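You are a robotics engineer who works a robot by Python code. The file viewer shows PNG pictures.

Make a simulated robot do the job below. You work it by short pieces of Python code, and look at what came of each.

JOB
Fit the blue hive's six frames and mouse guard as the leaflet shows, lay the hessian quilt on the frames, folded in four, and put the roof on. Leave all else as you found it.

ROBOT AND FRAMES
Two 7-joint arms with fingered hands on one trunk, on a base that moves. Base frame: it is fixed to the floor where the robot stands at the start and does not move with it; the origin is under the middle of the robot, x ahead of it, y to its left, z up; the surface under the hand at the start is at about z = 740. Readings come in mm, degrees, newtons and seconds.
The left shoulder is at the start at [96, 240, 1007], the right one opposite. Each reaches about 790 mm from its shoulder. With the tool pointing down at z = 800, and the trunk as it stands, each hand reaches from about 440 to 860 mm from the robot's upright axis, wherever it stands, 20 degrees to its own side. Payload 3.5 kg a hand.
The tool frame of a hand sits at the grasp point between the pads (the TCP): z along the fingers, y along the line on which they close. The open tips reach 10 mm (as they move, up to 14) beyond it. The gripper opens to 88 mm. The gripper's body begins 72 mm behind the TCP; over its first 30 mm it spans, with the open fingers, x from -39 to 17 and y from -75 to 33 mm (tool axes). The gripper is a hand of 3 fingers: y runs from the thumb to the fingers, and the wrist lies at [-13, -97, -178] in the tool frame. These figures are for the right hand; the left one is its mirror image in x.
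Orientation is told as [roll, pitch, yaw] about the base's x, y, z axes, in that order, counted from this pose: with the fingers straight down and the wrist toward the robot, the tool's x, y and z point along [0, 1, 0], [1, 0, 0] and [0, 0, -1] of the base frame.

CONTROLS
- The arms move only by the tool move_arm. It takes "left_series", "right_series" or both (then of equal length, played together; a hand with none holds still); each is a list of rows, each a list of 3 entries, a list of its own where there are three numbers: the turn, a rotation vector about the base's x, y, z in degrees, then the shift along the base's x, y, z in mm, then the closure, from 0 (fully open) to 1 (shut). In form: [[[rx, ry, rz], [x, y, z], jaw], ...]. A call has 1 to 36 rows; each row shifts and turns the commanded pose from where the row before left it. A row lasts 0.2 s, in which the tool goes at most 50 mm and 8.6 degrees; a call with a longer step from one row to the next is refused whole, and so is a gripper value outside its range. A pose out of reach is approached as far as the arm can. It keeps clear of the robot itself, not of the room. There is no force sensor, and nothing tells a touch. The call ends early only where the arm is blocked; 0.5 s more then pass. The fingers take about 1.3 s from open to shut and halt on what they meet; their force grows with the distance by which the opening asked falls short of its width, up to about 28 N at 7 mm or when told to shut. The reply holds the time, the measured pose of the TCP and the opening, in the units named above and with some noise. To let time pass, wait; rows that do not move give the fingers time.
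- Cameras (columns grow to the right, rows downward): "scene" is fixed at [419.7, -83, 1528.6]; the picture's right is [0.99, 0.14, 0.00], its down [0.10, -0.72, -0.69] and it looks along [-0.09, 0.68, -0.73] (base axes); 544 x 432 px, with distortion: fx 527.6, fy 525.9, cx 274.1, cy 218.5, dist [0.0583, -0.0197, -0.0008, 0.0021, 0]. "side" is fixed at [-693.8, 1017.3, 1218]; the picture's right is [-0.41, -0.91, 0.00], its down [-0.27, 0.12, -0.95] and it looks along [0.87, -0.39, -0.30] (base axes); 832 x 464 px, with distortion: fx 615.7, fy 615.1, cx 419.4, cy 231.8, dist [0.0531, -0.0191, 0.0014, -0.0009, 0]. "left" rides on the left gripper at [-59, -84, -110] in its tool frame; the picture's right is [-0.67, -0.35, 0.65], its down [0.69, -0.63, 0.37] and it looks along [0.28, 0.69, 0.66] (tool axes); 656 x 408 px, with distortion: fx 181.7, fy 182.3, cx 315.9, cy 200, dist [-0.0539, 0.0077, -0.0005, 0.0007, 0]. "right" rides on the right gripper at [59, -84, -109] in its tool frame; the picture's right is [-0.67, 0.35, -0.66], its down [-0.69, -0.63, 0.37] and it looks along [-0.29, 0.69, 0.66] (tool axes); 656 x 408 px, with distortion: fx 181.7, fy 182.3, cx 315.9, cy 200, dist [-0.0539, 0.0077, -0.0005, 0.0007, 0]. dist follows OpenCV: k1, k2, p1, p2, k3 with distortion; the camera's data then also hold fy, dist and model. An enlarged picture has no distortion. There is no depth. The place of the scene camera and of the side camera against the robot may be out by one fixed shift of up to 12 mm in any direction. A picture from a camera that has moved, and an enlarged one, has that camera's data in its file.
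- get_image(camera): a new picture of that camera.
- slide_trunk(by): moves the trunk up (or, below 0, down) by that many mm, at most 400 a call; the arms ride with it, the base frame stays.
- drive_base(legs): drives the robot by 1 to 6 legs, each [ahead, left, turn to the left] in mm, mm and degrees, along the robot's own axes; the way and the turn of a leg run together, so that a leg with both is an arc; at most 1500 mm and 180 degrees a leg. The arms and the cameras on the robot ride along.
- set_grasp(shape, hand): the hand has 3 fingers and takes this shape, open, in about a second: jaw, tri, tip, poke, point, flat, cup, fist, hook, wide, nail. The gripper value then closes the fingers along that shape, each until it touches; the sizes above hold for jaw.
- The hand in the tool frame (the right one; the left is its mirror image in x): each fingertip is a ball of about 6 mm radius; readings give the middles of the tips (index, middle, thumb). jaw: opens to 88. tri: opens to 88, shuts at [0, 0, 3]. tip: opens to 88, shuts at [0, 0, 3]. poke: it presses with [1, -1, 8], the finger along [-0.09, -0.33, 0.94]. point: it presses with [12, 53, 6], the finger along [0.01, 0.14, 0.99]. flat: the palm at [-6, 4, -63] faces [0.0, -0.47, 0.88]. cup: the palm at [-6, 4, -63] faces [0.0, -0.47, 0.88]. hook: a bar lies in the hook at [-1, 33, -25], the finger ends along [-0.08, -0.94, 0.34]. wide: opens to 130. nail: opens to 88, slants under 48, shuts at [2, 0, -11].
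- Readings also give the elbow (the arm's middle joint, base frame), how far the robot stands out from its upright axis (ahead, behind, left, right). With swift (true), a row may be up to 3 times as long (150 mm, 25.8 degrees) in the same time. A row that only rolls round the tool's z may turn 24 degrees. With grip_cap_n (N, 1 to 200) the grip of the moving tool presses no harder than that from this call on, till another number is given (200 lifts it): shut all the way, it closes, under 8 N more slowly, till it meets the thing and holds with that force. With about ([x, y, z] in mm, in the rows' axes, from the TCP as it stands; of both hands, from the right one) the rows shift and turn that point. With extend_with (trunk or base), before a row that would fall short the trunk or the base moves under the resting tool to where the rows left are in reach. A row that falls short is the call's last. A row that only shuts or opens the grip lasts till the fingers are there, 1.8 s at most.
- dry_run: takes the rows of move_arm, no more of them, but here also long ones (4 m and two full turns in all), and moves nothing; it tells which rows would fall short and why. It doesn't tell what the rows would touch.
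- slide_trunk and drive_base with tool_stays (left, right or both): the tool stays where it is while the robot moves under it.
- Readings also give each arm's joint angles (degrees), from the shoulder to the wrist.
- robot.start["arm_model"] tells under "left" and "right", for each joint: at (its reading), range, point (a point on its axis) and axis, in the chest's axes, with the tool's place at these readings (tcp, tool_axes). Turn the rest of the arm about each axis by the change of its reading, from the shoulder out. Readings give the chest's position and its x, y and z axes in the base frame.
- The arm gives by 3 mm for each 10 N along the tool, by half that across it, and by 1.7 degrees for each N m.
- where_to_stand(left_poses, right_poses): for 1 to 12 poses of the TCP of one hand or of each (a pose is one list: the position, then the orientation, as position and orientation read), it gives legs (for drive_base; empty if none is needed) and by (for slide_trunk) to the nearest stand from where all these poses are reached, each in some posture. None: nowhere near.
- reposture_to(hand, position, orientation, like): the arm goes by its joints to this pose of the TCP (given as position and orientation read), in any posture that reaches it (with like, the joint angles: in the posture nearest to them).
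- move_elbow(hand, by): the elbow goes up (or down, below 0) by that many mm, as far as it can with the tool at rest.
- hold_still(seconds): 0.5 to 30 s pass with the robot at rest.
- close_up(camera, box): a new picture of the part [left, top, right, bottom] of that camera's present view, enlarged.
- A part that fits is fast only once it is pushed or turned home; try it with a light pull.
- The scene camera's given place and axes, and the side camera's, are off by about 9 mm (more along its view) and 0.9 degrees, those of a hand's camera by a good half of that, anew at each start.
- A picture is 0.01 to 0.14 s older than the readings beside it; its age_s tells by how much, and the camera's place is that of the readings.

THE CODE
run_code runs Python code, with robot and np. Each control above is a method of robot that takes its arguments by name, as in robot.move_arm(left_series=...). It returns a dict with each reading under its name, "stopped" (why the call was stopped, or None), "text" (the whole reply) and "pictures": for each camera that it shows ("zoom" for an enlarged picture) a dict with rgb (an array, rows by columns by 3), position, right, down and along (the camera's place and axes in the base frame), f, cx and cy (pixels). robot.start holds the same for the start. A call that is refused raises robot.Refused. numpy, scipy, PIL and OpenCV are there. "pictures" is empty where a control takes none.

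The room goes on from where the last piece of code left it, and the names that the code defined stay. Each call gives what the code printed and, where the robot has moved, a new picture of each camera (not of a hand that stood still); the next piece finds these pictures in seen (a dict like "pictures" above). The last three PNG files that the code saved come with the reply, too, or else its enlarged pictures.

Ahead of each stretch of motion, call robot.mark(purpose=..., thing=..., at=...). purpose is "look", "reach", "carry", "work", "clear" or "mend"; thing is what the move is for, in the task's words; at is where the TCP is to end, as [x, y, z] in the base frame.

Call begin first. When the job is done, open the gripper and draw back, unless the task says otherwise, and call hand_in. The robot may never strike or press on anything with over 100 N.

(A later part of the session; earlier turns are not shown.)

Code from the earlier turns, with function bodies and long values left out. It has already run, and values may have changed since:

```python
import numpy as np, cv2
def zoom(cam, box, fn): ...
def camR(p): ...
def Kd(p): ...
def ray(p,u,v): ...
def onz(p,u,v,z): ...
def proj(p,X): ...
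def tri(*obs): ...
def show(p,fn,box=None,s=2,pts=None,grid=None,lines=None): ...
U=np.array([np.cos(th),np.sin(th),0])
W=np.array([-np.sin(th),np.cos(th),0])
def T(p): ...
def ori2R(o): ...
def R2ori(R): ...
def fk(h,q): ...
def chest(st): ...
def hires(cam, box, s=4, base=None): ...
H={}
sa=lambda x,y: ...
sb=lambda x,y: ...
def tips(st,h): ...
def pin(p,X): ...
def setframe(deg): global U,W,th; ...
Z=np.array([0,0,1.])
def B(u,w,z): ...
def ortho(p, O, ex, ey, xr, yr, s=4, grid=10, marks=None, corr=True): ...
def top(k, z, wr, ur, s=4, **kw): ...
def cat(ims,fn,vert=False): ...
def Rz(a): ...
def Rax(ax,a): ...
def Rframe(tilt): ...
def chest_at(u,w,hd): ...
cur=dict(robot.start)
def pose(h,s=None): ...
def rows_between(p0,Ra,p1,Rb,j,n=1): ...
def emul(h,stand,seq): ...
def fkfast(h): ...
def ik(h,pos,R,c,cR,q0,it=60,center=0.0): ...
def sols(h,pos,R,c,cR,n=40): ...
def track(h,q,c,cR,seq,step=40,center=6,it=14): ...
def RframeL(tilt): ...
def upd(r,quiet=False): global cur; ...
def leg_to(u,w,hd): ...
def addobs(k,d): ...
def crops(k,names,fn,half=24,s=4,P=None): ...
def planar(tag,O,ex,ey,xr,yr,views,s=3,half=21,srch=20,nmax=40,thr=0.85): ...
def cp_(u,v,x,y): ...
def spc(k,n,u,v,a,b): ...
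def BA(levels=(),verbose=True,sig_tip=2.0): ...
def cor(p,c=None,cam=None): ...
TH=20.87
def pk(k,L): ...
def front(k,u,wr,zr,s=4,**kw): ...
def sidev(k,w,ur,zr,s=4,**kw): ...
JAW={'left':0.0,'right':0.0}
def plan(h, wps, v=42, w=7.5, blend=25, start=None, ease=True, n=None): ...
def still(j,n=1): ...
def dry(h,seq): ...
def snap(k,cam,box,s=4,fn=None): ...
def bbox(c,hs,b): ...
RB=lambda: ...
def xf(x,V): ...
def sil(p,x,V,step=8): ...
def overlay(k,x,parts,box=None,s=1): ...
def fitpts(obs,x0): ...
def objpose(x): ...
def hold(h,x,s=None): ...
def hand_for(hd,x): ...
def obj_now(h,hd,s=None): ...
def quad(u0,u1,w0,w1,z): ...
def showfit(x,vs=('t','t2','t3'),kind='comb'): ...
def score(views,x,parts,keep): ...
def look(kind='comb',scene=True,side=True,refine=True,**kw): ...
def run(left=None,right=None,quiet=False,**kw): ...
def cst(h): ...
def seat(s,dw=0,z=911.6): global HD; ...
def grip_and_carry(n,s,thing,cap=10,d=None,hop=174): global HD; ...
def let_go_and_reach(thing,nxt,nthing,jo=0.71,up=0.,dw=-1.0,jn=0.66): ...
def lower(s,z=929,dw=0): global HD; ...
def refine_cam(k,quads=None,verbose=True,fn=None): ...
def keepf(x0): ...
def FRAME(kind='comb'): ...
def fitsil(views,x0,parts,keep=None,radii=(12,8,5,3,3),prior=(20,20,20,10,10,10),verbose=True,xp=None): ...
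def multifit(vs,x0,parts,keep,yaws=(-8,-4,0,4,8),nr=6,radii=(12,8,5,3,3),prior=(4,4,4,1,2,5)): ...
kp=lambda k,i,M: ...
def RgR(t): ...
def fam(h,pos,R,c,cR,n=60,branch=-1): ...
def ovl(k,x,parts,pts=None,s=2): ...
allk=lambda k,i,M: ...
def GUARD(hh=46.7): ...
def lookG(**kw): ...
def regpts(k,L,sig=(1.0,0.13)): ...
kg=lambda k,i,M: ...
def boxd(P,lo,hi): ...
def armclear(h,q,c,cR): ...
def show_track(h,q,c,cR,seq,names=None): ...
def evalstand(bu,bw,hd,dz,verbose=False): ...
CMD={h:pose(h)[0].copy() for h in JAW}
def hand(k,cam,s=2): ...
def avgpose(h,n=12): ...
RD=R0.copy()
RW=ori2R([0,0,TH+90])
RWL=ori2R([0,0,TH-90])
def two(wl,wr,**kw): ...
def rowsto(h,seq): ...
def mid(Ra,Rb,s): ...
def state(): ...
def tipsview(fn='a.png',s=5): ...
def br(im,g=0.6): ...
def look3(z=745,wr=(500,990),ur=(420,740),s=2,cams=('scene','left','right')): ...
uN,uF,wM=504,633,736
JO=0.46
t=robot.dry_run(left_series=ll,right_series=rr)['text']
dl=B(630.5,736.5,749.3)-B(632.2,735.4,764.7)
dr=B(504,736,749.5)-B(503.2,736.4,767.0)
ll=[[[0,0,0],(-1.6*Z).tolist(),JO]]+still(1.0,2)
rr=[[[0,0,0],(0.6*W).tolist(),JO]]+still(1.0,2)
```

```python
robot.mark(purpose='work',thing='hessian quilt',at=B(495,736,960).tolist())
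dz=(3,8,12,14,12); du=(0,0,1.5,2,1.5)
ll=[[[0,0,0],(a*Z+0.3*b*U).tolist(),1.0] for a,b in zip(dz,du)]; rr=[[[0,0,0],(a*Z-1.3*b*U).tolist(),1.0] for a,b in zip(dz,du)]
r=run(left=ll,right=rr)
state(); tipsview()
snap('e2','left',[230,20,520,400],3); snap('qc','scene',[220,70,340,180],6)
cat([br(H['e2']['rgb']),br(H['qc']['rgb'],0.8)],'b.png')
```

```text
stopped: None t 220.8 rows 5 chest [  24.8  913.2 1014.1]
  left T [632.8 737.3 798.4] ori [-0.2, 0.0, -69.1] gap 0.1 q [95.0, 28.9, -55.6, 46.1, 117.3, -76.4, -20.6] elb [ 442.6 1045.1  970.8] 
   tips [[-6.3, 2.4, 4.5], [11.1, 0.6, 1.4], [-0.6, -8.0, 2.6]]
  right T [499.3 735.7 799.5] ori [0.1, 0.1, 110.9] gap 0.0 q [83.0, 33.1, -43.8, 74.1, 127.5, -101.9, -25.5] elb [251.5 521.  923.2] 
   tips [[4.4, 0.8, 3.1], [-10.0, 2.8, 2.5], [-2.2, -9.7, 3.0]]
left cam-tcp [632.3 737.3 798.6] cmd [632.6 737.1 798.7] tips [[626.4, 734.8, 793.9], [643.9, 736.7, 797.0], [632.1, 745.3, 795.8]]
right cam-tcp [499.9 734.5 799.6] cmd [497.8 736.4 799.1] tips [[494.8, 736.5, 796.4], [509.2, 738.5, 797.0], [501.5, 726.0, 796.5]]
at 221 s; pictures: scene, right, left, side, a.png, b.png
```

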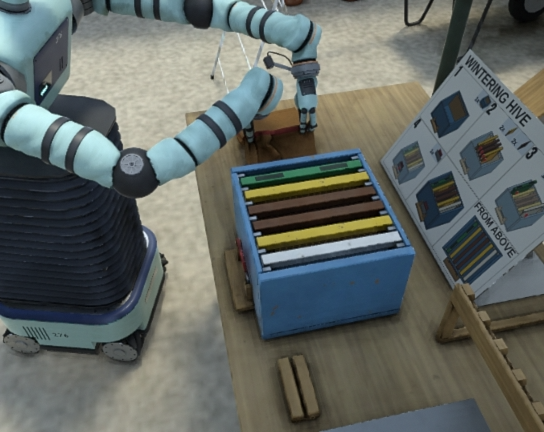

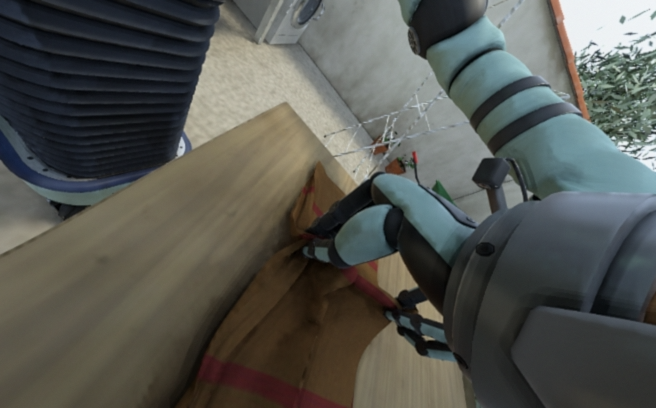

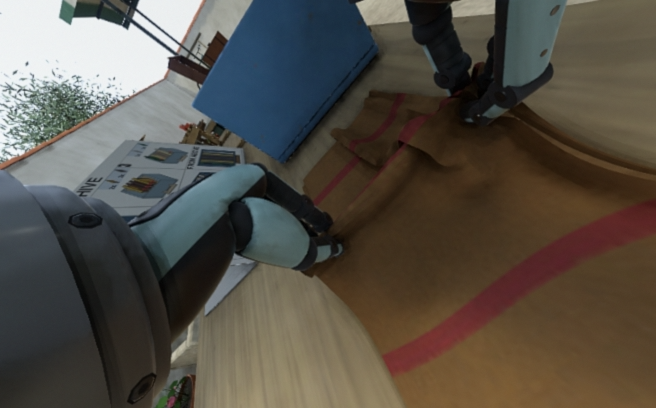

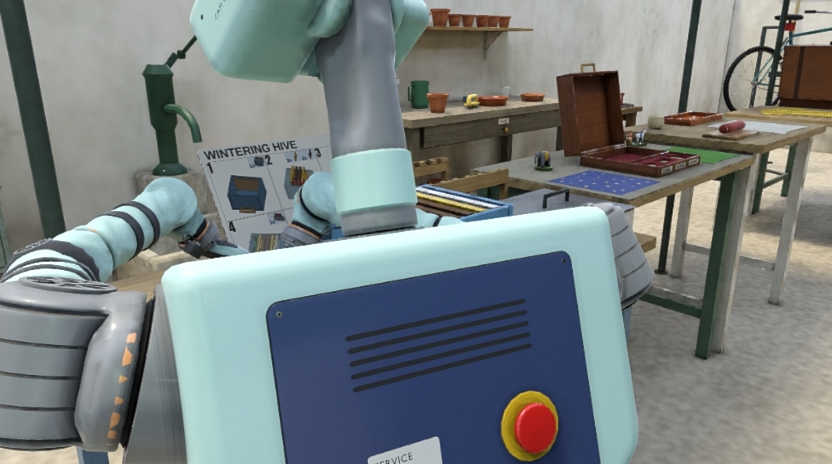

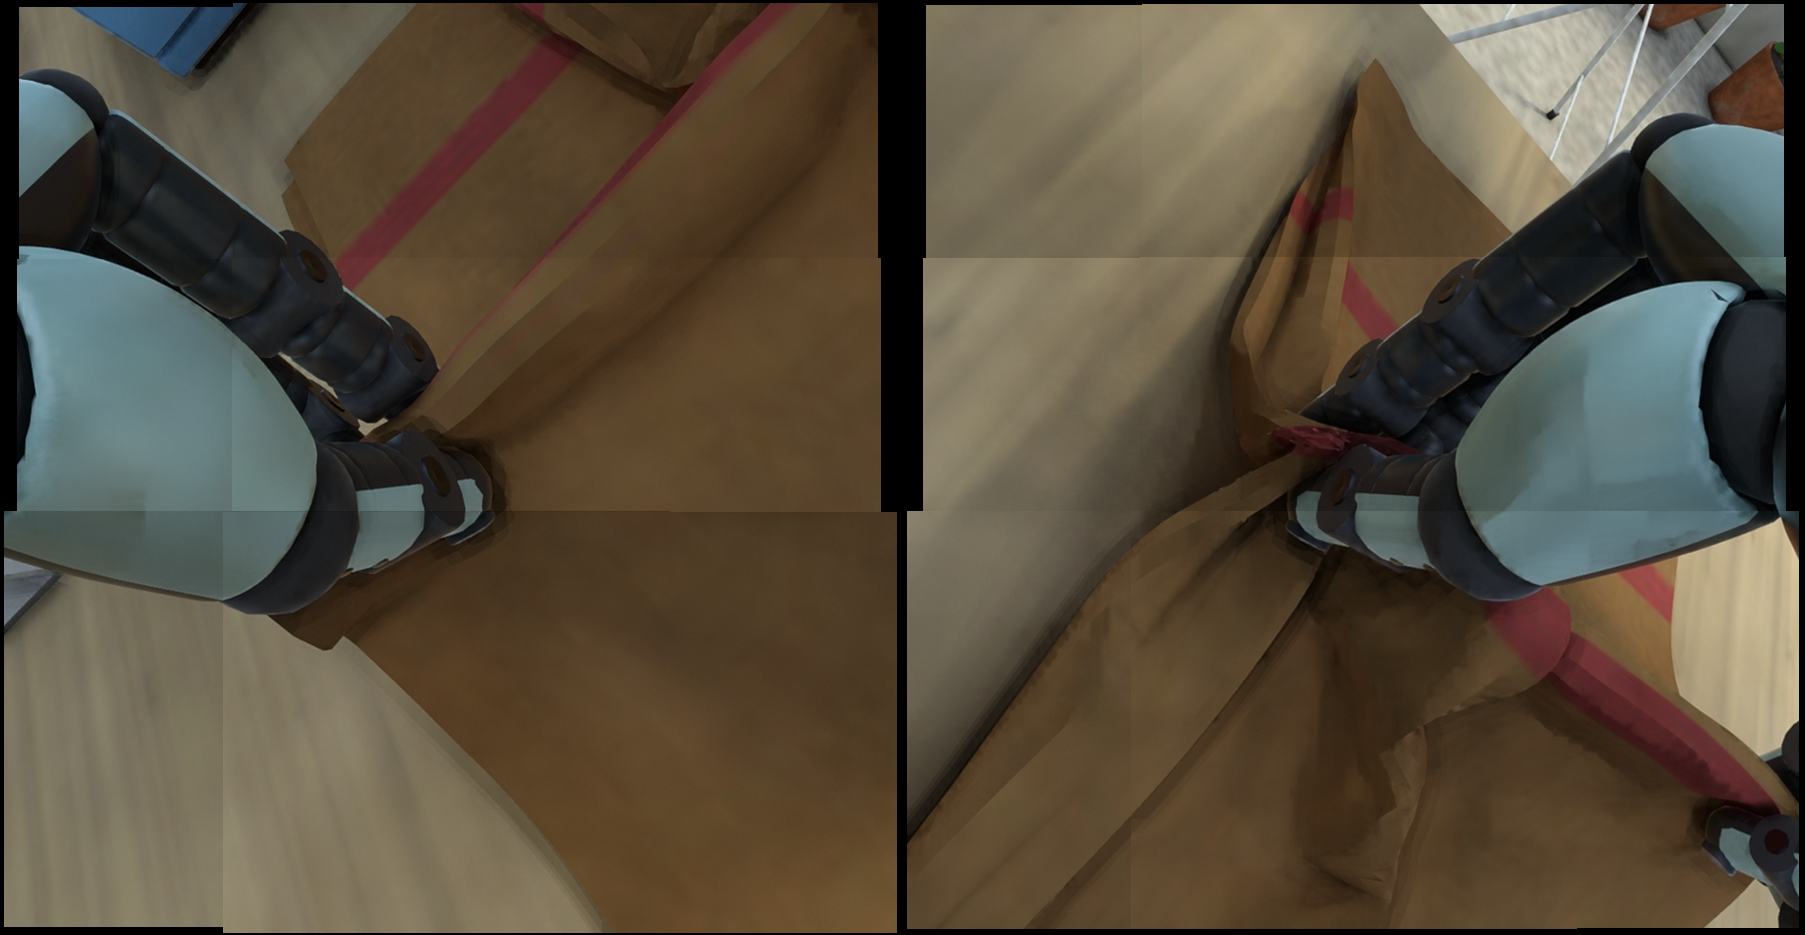

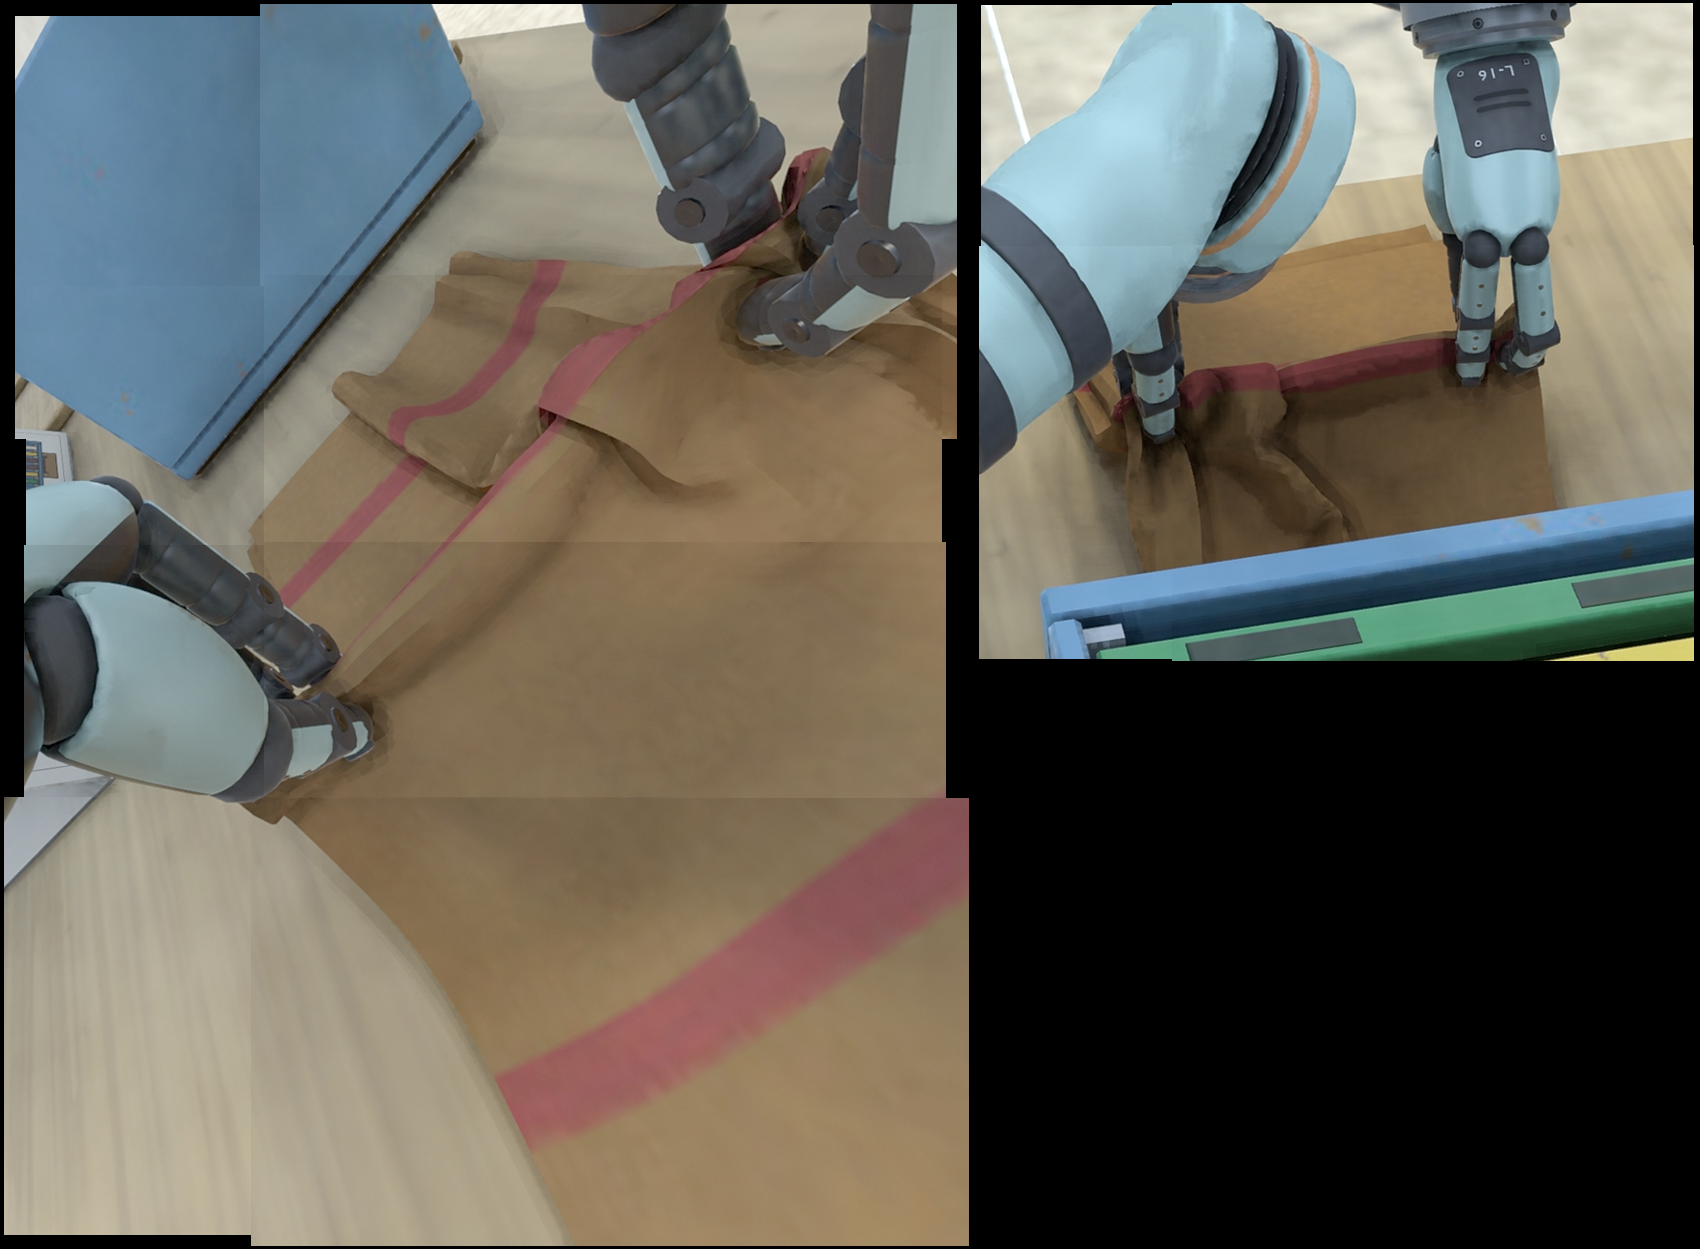

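```python
ll,rr=two([(B(630,737,880),RWL,1.0),(B(626,730,962),RWL,1.0)],[(B(488,736,880),RW,1.0),(B(483,730,962),RW,1.0)],v=22,blend=30)
print(len(ll)); r=run(left=ll,right=rr)
state()
snap('e2','left',[230,20,520,400],3); snap('e1','right',[180,120,440,400],3); snap('qc','scene',[220,20,340,180],6)
cat([br(H['e2']['rgb']),br(H['e1']['rgb'])],'a.png'); br(H['qc']['rgb'],0.7).save('b.png')
```

```text
9
stopped: None t 223.3 rows 9 chest [  25.2  913.  1014. ]
  left T [623.1 727.8 962.2] ori [0.1, 0.0, -69.2] gap 0.1 q [110.9, 29.7, -51.3, 41.1, 125.9, -94.1, -8.4] elb [ 441.  1023.6 1059.5] 
   tips [[-6.7, 4.4, 2.8], [11.1, 0.6, 1.4], [-1.1, -9.1, 2.7]]
  right T [484.7 730.3 959.8] ori [0.2, 0.1, 110.9] gap 0.0 q [100.3, 40.4, -44.3, 75.1, 147.0, -112.5, -10.7] elb [ 261.2  510.1 1024.4] 
   tips [[4.0, -0.3, 3.4], [-10.5, 3.9, 4.2], [-4.7, -9.5, 3.3]]
left cam-tcp [624.3 729.4 963.1] cmd [625.1 729.3 962.1] tips [[616.4, 723.4, 959.4], [634.2, 727.1, 960.8], [622.1, 736.9, 959.5]]
right cam-tcp [484.7 731.1 961.1] cmd [483.5 730.1 961.3] tips [[480.7, 730.0, 956.4], [495.2, 734.2, 955.6], [489.4, 720.8, 956.5]]
at 226 s; pictures: scene, right, left, side, a.png, b.png
```

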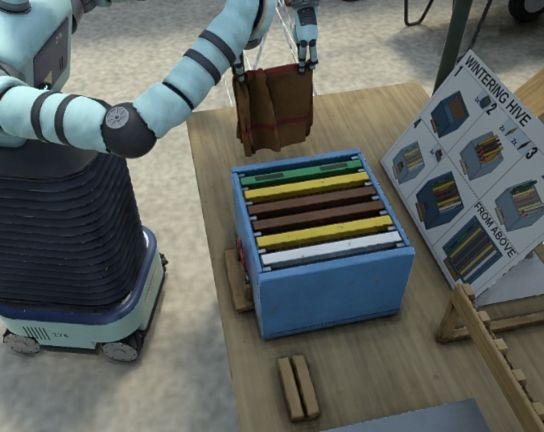

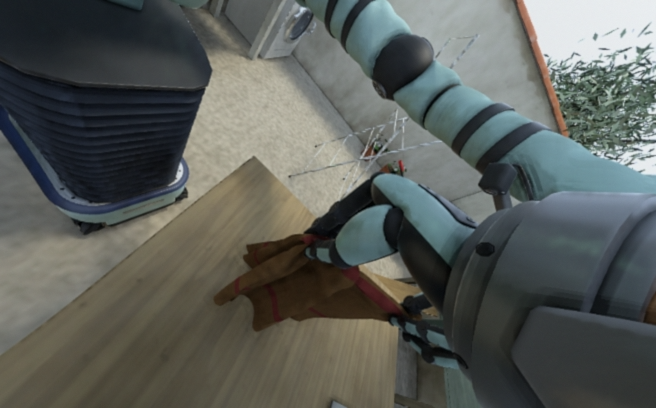

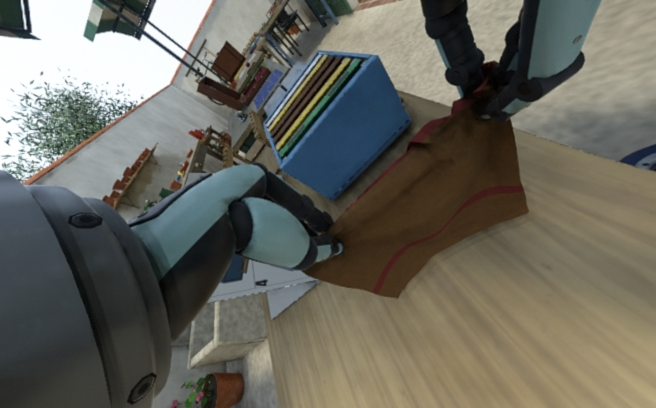

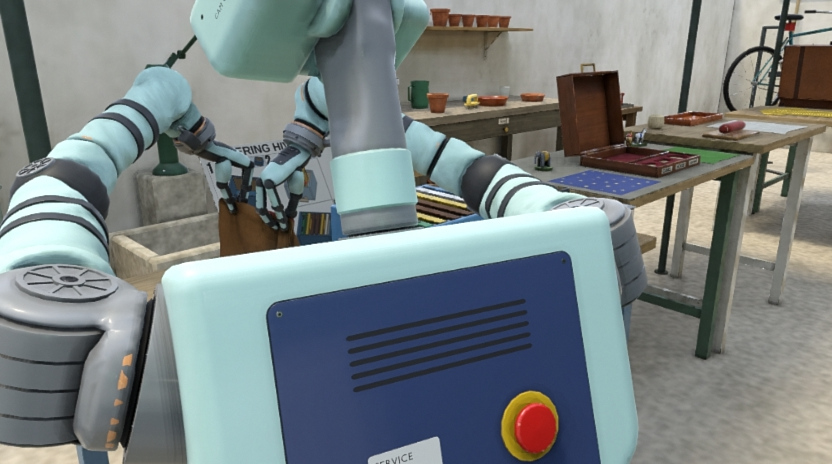

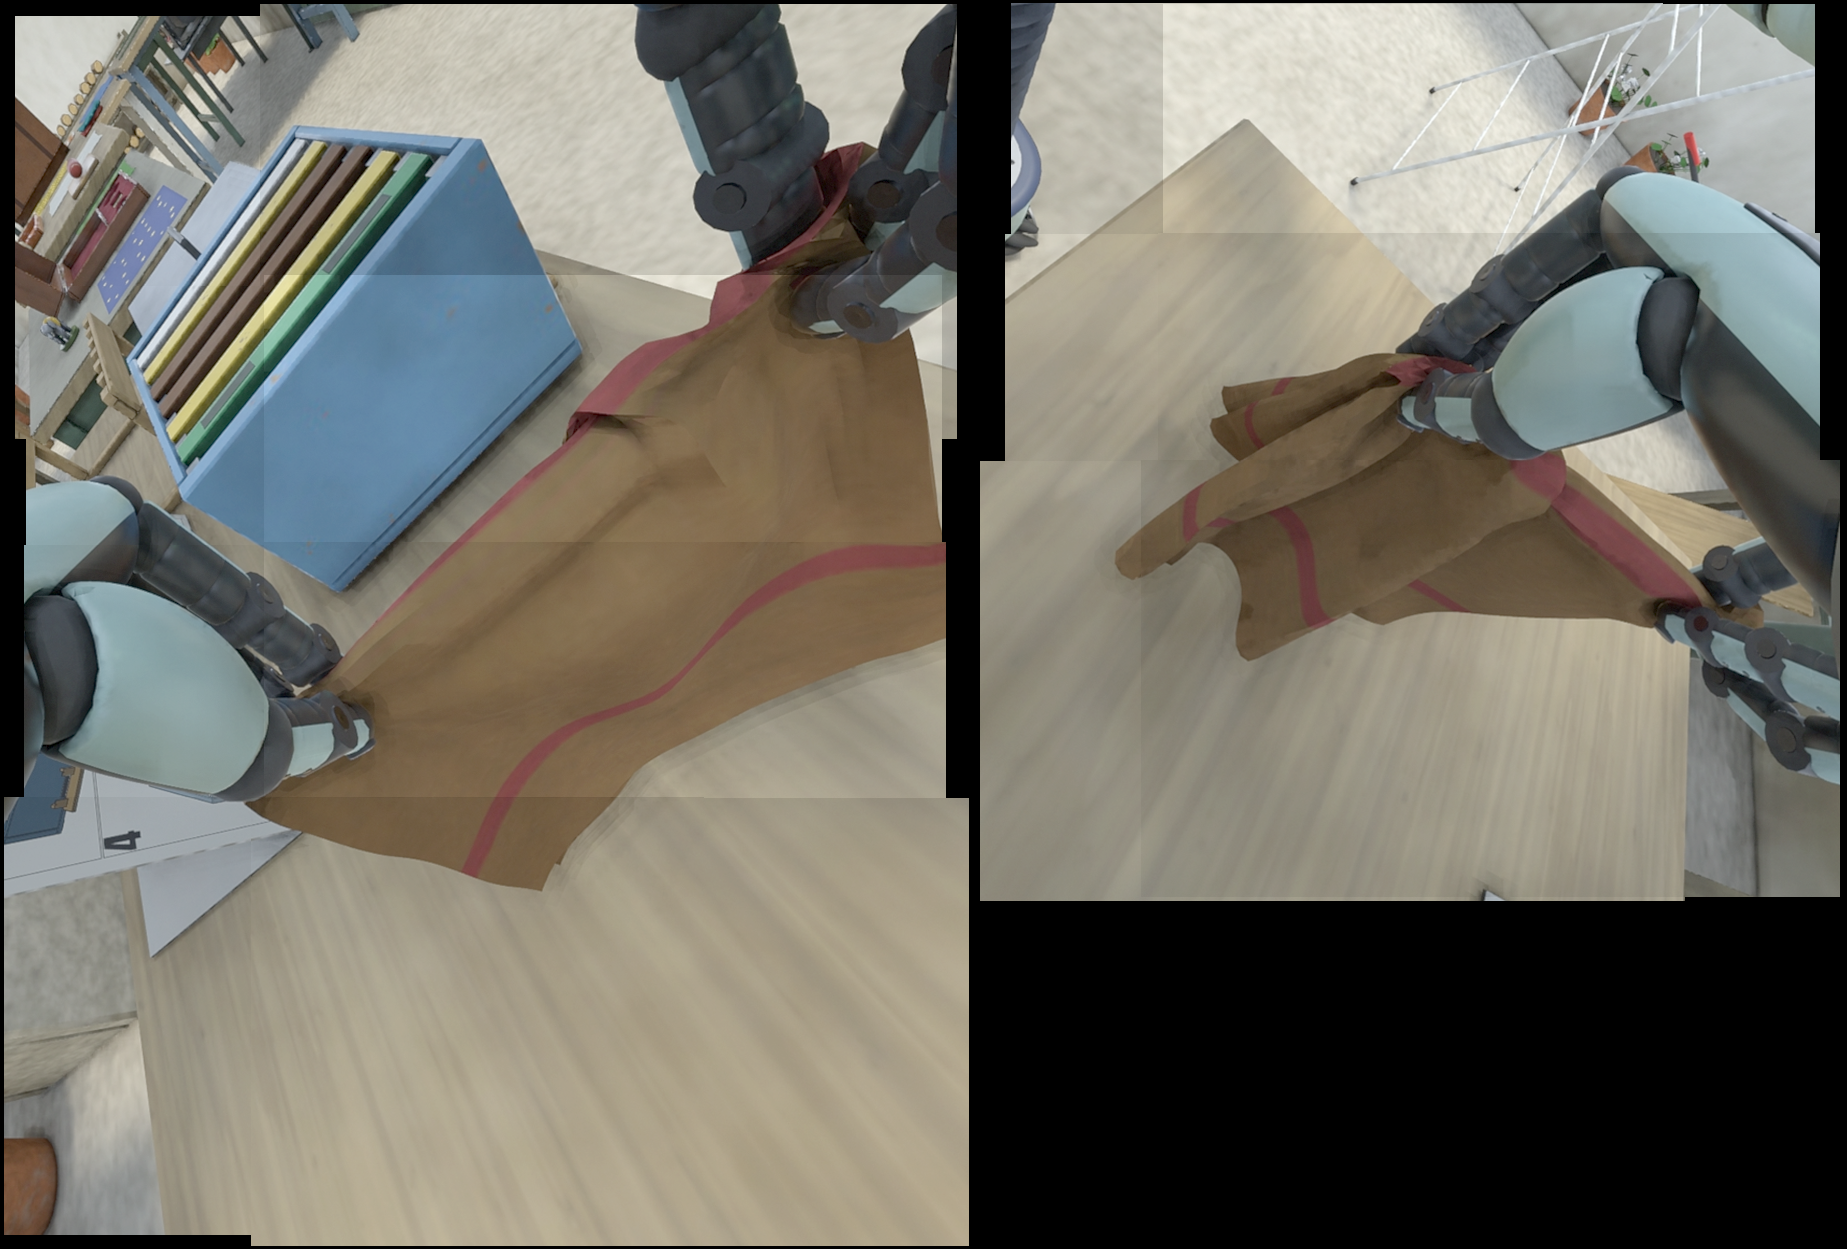

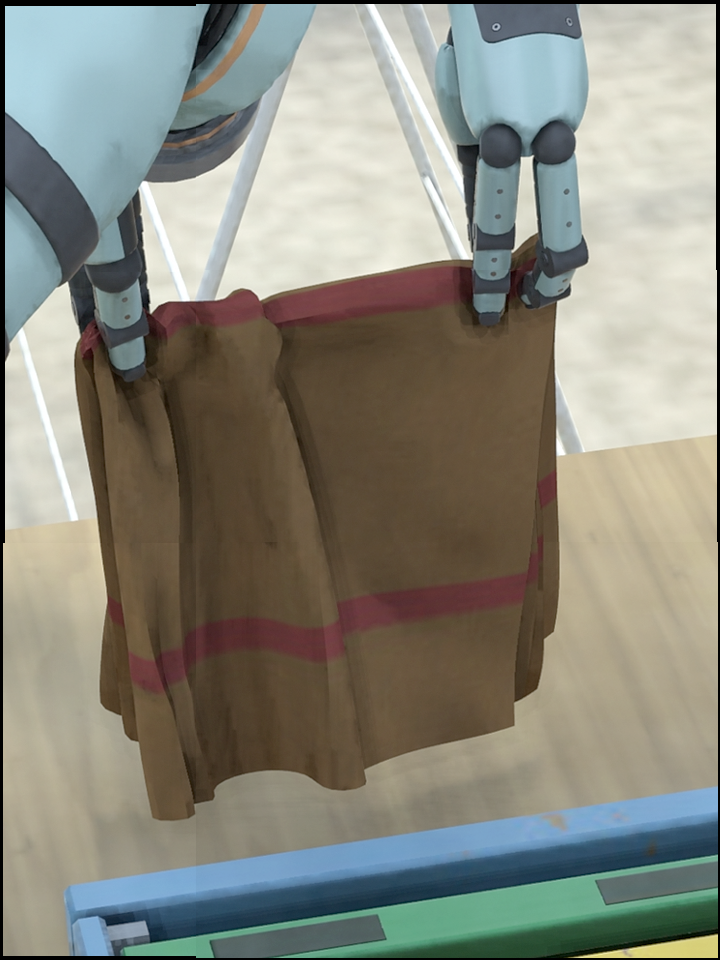

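```python
c,cR=chest(cur); x,y,a=cur['robot x, y, heading']; b0=T(np.array([x,y,0])); print(b0,a-TH)
pN=B(485,730.5,961); pF=B(622,729.5,962)
for du,dw,dzt in [(-85,0,70),(-85,50,70),(-100,60,70),(-70,80,70),(-60,100,70)]:
    print('== retract',du,dw,'base to',b0[0]-du-2,b0[1]-(730+dw-415))
    d=du*U+dw*W
    for h,p,Rh in (('right',pN,RW),('left',pF,RWL)):
        show_track(h,cur[h+'_joint angles'],c,cR,[(p+d,Rh),(p+d-122*W-103*Z,Rh),(p+d-160*W-90*Z,Rh)])
```

```text
[-42.6 935.1   0. ] -18.470000000000002
== retract -85 0 base to 40.440767695629816 620.1134058207393
   r 0 [94, 51, -41, 99, 147, -106, -2] e0.0 mg16(J5) hive fa197 hd244 elb [225, 459, 1010]
   r 1 [75, 61, -38, 95, 146, -107, -24] e0.0 mg17(J5) hive fa121 hd86 elb [155, 412, 957]
   r 2 [76, 64, -38, 91, 152, -111, -28] e0.0 mg12(J5) hive fa134 hd66 elb [145, 403, 972]
   l 0 [103, 37, -47, 74, 119, -93, 14] e0.0 mg44(J5) hive fa394 hd281 elb [455, 1074, 1028]
   l 1 [103, 11, -46, 42, 102, -81, -3] e0.0 mg33(J2) hive fa235 hd128 elb [408, 950, 989]
   l 2 [117, -5, -38, 4, 102, -77, -23] e8.6 mg2(J4) hive fa213 hd100 elb [342, 876, 1046]
== retract -85 50 base to 40.440767695629816 570.1134058207393
   r 0 [96, 44, -43, 100, 142, -102, 2] e0.0 mg21(J5) hive fa191 hd283 elb [249, 486, 1009]
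   r 1 [77, 56, -39, 100, 141, -103, -18] e0.0 mg22(J5) hive fa126 hd123 elb [175, 426, 950]
   r 2 [77, 61, -39, 97, 147, -107, -22] e0.0 mg17(J5) hive fa133 hd103 elb [161, 414, 965]
   l 0 [99, 46, -46, 83, 123, -93, 15] e0.0 mg41(J5) hive fa436 hd326 elb [457, 1123, 1025]
   l 1 [96, 22, -48, 61, 104, -83, 5] e0.0 mg45(J2) hive fa279 hd177 elb [435, 1010, 971]
   l 2 [102, 14, -45, 47, 102, -84, 0] e0.0 mg36(J2) hive fa252 hd144 elb [416, 964, 990]
== retract -100 60 base to 55.440767695629816 560.1134058207393
   r 0 [96, 45, -43, 104, 141, -100, 5] e0.0 mg22(J5) hive fa195 hd291 elb [248, 485, 1010]
   r 1 [76, 58, -39, 105, 140, -101, -17] e0.0 mg23(J5) hive fa134 hd134 elb [168, 421, 950]
   r 2 [76, 62, -38, 101, 146, -104, -21] e0.0 mg18(J5) hive fa139 hd114 elb [153, 409, 965]
   l 0 [98, 49, -47, 89, 123, -92, 17] e0.0 mg40(J5) hive fa444 hd335 elb [457, 1139, 1026]
   l 1 [95, 25, -50, 69, 104, -83, 9] e0.0 mg48(J2) hive fa288 hd187 elb [441, 1027, 969]
   l 2 [100, 18, -48, 57, 103, -83, 6] e0.0 mg40(J2) hive fa261 hd153 elb [426, 984, 983]
== retract -70 80 base to 25.440767695629816 540.1134058207393
   r 0 [99, 39, -44, 95, 139, -102, 3] e0.0 mg24(J5) hive fa183 hd305 elb [267, 513, 1010]
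   r 1 [79, 51, -40, 98, 138, -103, -16] e0.0 mg26(J5) hive fa125 hd145 elb [198, 445, 945]
   r 2 [80, 56, -40, 95, 143, -106, -19] e0.0 mg20(J5) hive fa129 hd125 elb [184, 430, 959]
   l 0 [97, 50, -45, 84, 125, -95, 12] e0.0 mg38(J5) hive fa461 hd353 elb [456, 1145, 1023]
   l 1 [94, 26, -46, 65, 106, -85, 4] e0.0 mg49(J2) hive fa306 hd207 elb [443, 1035, 967]
   l 2 [99, 19, -44, 53, 104, -86, 1] e0.0 mg41(J2) hive fa278 hd172 elb [429, 991, 982]
== retract -60 100 base to 15.440767695629816 520.1134058207393
   r 0 [100, 35, -45, 92, 137, -102, 3] e0.0 mg26(J5) hive fa180 hd320 elb [278, 532, 1011]
   r 1 [81, 47, -41, 96, 136, -103, -14] e0.0 mg28(J5) hive fa125 hd161 elb [213, 459, 943]
   r 2 [81, 52, -40, 94, 141, -106, -17] e0.0 mg22(J5) hive fa128 hd140 elb [199, 443, 956]
   l 0 [96, 52, -43, 84, 127, -96, 10] e0.0 mg36(J5) hive fa479 hd372 elb [454, 1159, 1021]
   l 1 [93, 29, -45, 67, 107, -86, 3] e0.0 mg52(J2) hive fa324 hd226 elb [446, 1051, 964]
   l 2 [98, 22, -44, 56, 105, -87, 1] e0.0 mg44(J2) hive fa295 hd192 elb [435, 1007, 978]
at 226 s; pictures: none, as the robot has not moved
```

```python
d=-80*U+45*W
eN=B(486,730.5,1032)+d; eF=B(622,729.5,1032)+d
print(dry('right',[(eN,RW),(eN-122*W-104*Z,RW),(eN-160*W-90*Z,RW)]))
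print(dry('left',[(eF,RWL),(eF-122*W-104*Z,RWL),(eF-160*W-90*Z,RWL)]))
show_track('right',cur['right_joint angles'],c,cR,[(eN,RW),(eN-122*W-104*Z,RW),(eN-160*W-90*Z,RW)])
CMD['left']=B(625.3,729.5,962.3); CMD['right']=B(483.2,730.3,961.2)
robot.mark(purpose='carry',thing='hessian quilt',at=B(486,293,928).tolist())
ll,rr=two([(eF,RWL,1.0)],[(eN,RW,1.0)],v=20)
t=robot.dry_run(left_series=ll,right_series=rr)['text']; print(t)
if 'every row' in t:
    r=run(left=ll,right=rr); state()
```

```text
every row is in reach
right fingertips at the last pose, as now bent (base frame): [[154.0, 718.0, 940.0], [166.0, 726.0, 939.0], [166.0, 712.0, 940.0]]
every row is in reach
left fingertips at the last pose, as now bent (base frame): [[285.0, 764.0, 937.0], [300.0, 774.0, 939.0], [286.0, 777.0, 938.0]]
   r 0 [106, 44, -42, 91, 152, -110, 6] e0.0 mg12(J5) hive fa223 hd324 elb [255, 499, 1057]
   r 1 [86, 58, -39, 96, 151, -110, -13] e0.0 mg13(J5) hive fa177 hd164 elb [188, 428, 992]
   r 2 [88, 62, -40, 92, 156, -114, -16] e0.0 mg7(J5) hive fa191 hd147 elb [174, 418, 1007]
every row is in reach
left fingertips at the last pose, as now bent (base frame): [[227.0, 911.0, 1027.0], [242.0, 921.0, 1029.0], [227.0, 924.0, 1028.0]]
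right fingertips at the last pose, as now bent (base frame): [[98.0, 868.0, 1028.0], [110.0, 877.0, 1027.0], [110.0, 863.0, 1028.0]]
stopped: None t 227.5 rows 7 chest [  24.7  913.2 1014.3]
  left T [ 541.3  774.4 1030.6] ori [0.1, 0.0, -69.1] gap 0.1 q [111.9, 47.2, -53.2, 75.2, 132.9, -95.3, 13.8] elb [ 446.1 1112.  1086.5] 
   tips [[-6.7, 4.4, 2.8], [11.1, 0.6, 1.4], [-1.1, -9.1, 2.7]]
  right T [ 403.3  773.8 1032.7] ori [0.1, 0.1, 110.9] gap 0.0 q [107.0, 46.3, -43.9, 92.4, 152.9, -107.8, 4.7] elb [ 251.2  496.7 1065. ] 
   tips [[4.0, -0.3, 3.4], [-10.5, 3.9, 4.2], [-3.7, -9.0, 3.1]]
left cam-tcp [ 542.3  775.3 1030.8] cmd [ 541.8  774.5 1031.6] tips [[534.6, 770.0, 1027.8], [552.4, 773.8, 1029.2], [540.2, 783.5, 1027.9]]
right cam-tcp [ 406.2  774.4 1032.9] cmd [ 405.2  775.  1032.2] tips [[399.3, 773.5, 1029.3], [413.8, 777.7, 1028.5], [407.0, 764.8, 1029.6]]
at 229 s; pictures: scene, right, left, side
```

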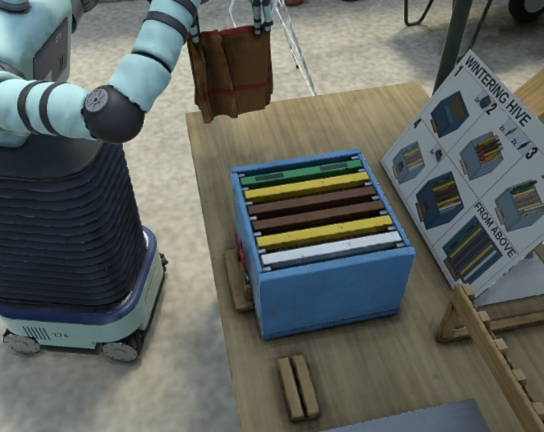

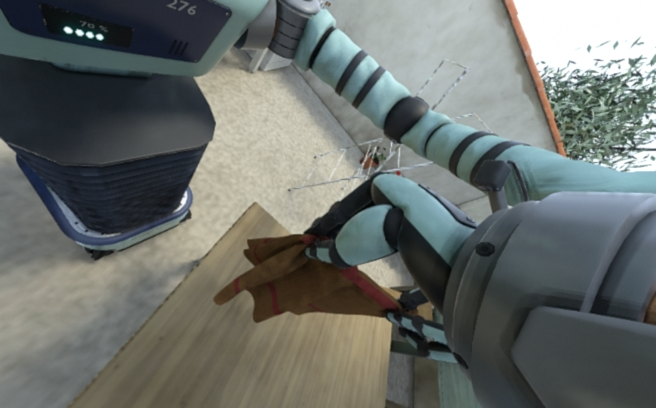

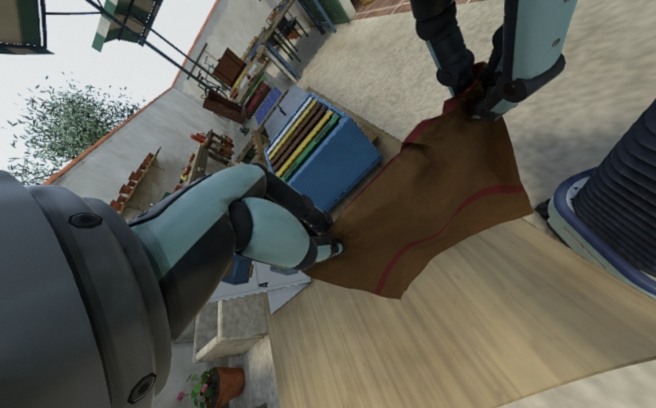

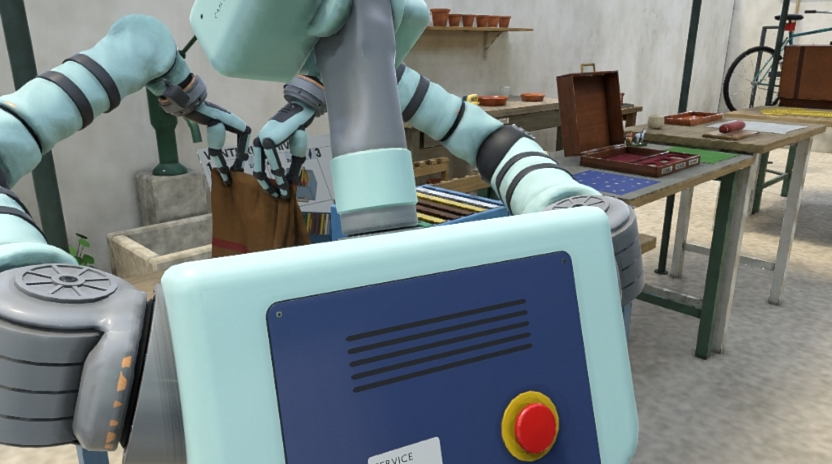

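```python
x,y,a=cur['robot x, y, heading']
l1=Rz(-a)@(76*U-205*W); l2=Rz(-a)@(-150*W)
legs=[[round(float(l[0]),1),round(float(l[1]),1),0.0] for l in (l1,l2)]; print(legs)
r=robot.drive_base(legs=legs); upd(r); print(r['stopped'])
CMD={h:pose(h)[0].copy() for h in JAW}
state()
snap('qc','scene',[200,20,430,290],4); br(H['qc']['rgb'],0.8).save('b.png')
snap('e2','left',[230,20,560,400],3); snap('e1','right',[150,120,440,400],3)
cat([br(H['e2']['rgb']),br(H['e1']['rgb'])],'a.png')
```

```text
[[137.0, -170.4, 0.0], [47.5, -142.3, 0.0]]
stopped: None t 232.4
left T [ 616.5  419.4 1032. ] ori [0.0, 0.0, -69.3] gap 0.1 q [112.0, 47.4, -53.2, 75.3, 133.1, -95.4, 13.9] elb [ 521.8  755.3 1085.4]
right T [ 478.2  418.  1032.3] ori [0.1, -0.1, 110.8] gap 0.0 q [106.9, 46.2, -43.7, 92.5, 152.7, -107.6, 4.6] elb [ 322.8  139.2 1067.4]
base [ 32.8 577. ] -18.8 chest [ 100.8  557.4 1014.1] [0.9462, 0.0401, -0.3211] [-104.0, 350.0]
None
left cam-tcp [ 614.9  418.9 1032.4] cmd [ 616.5  419.4 1032. ] tips [[609.7, 415.0, 1029.2], [627.6, 418.8, 1030.6], [615.4, 428.5, 1029.3]]
right cam-tcp [ 479.9  418.1 1033.1] cmd [ 478.2  418.  1032.3] tips [[474.2, 417.7, 1028.9], [488.7, 421.9, 1028.1], [481.9, 409.0, 1029.2]]
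at 233 s; pictures: scene, right, left, side, b.png
```

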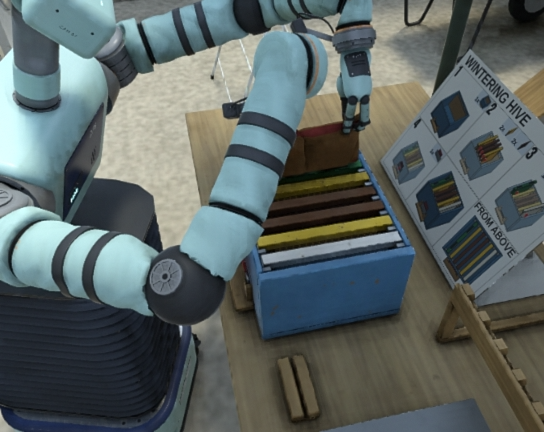

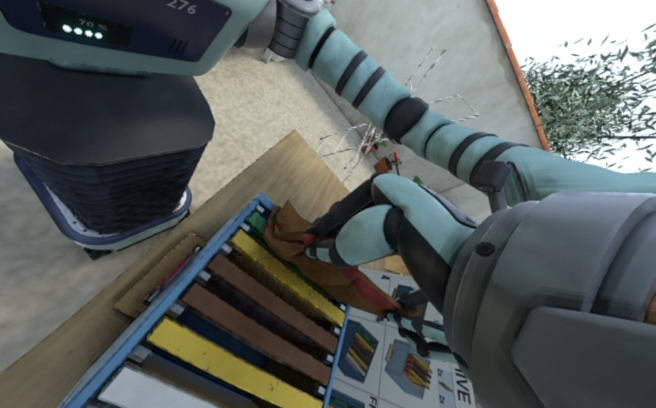

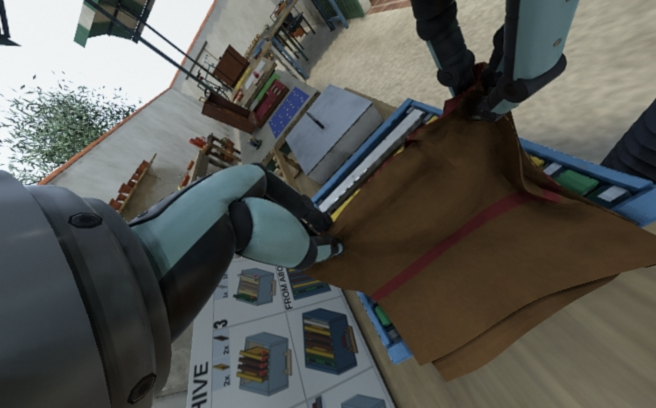

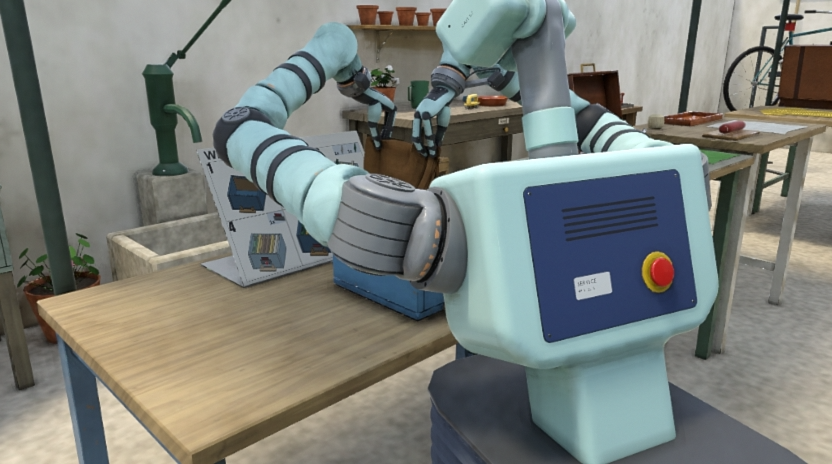

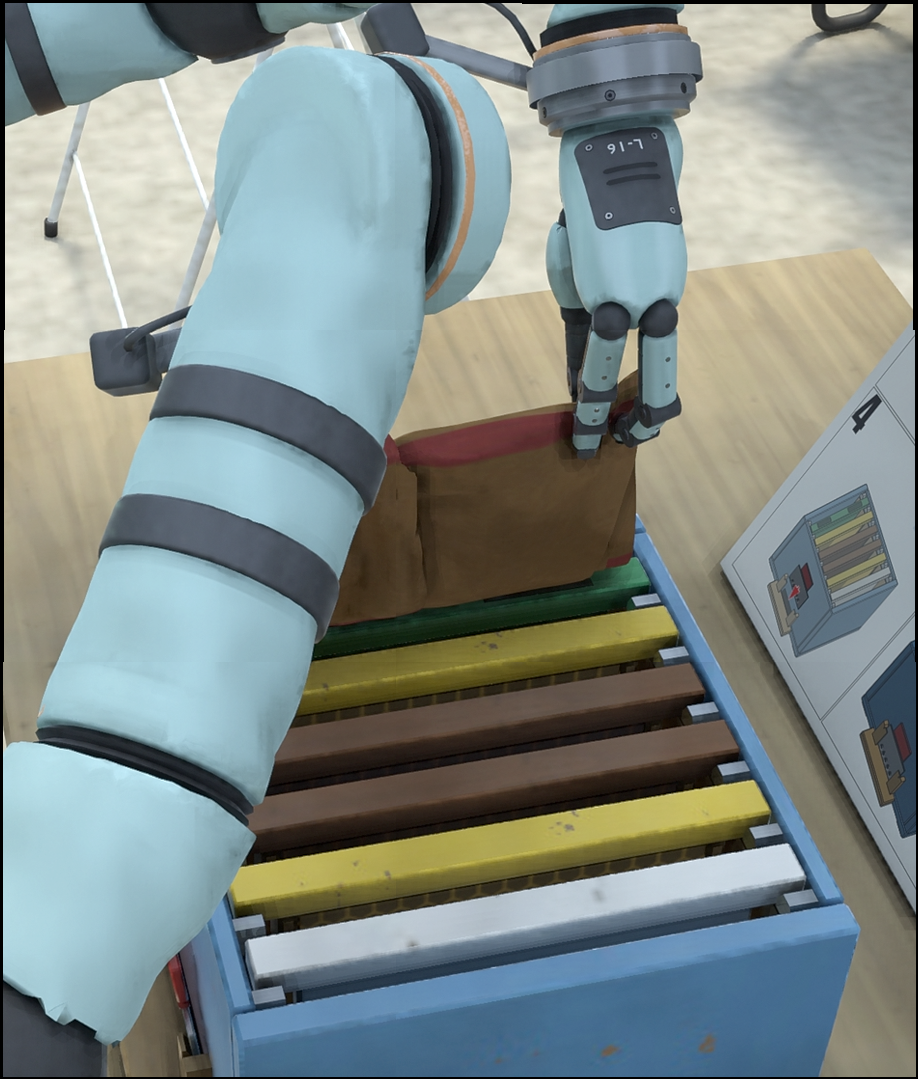

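```python
hand('ql','left',3); hand('qr','right',3)
rim=[[(236.5,427.5),(504,427.5),(504,674.5),(236.5,674.5),(236.5,427.5)],[(251.5,438),(489,438),(489,665.3),(251.5,665.3),(251.5,438)]]
cat([br(top('ql',918,(200,580),(390,710),2.4,grid=20,marks=rim),0.7),br(top('qr',918,(200,580),(390,710),2.4,grid=20,marks=rim),0.7)],'a.png')
br(H['e1']['rgb']).save('b.png')
```

```text
at 233 s; pictures: a.png, b.png
```

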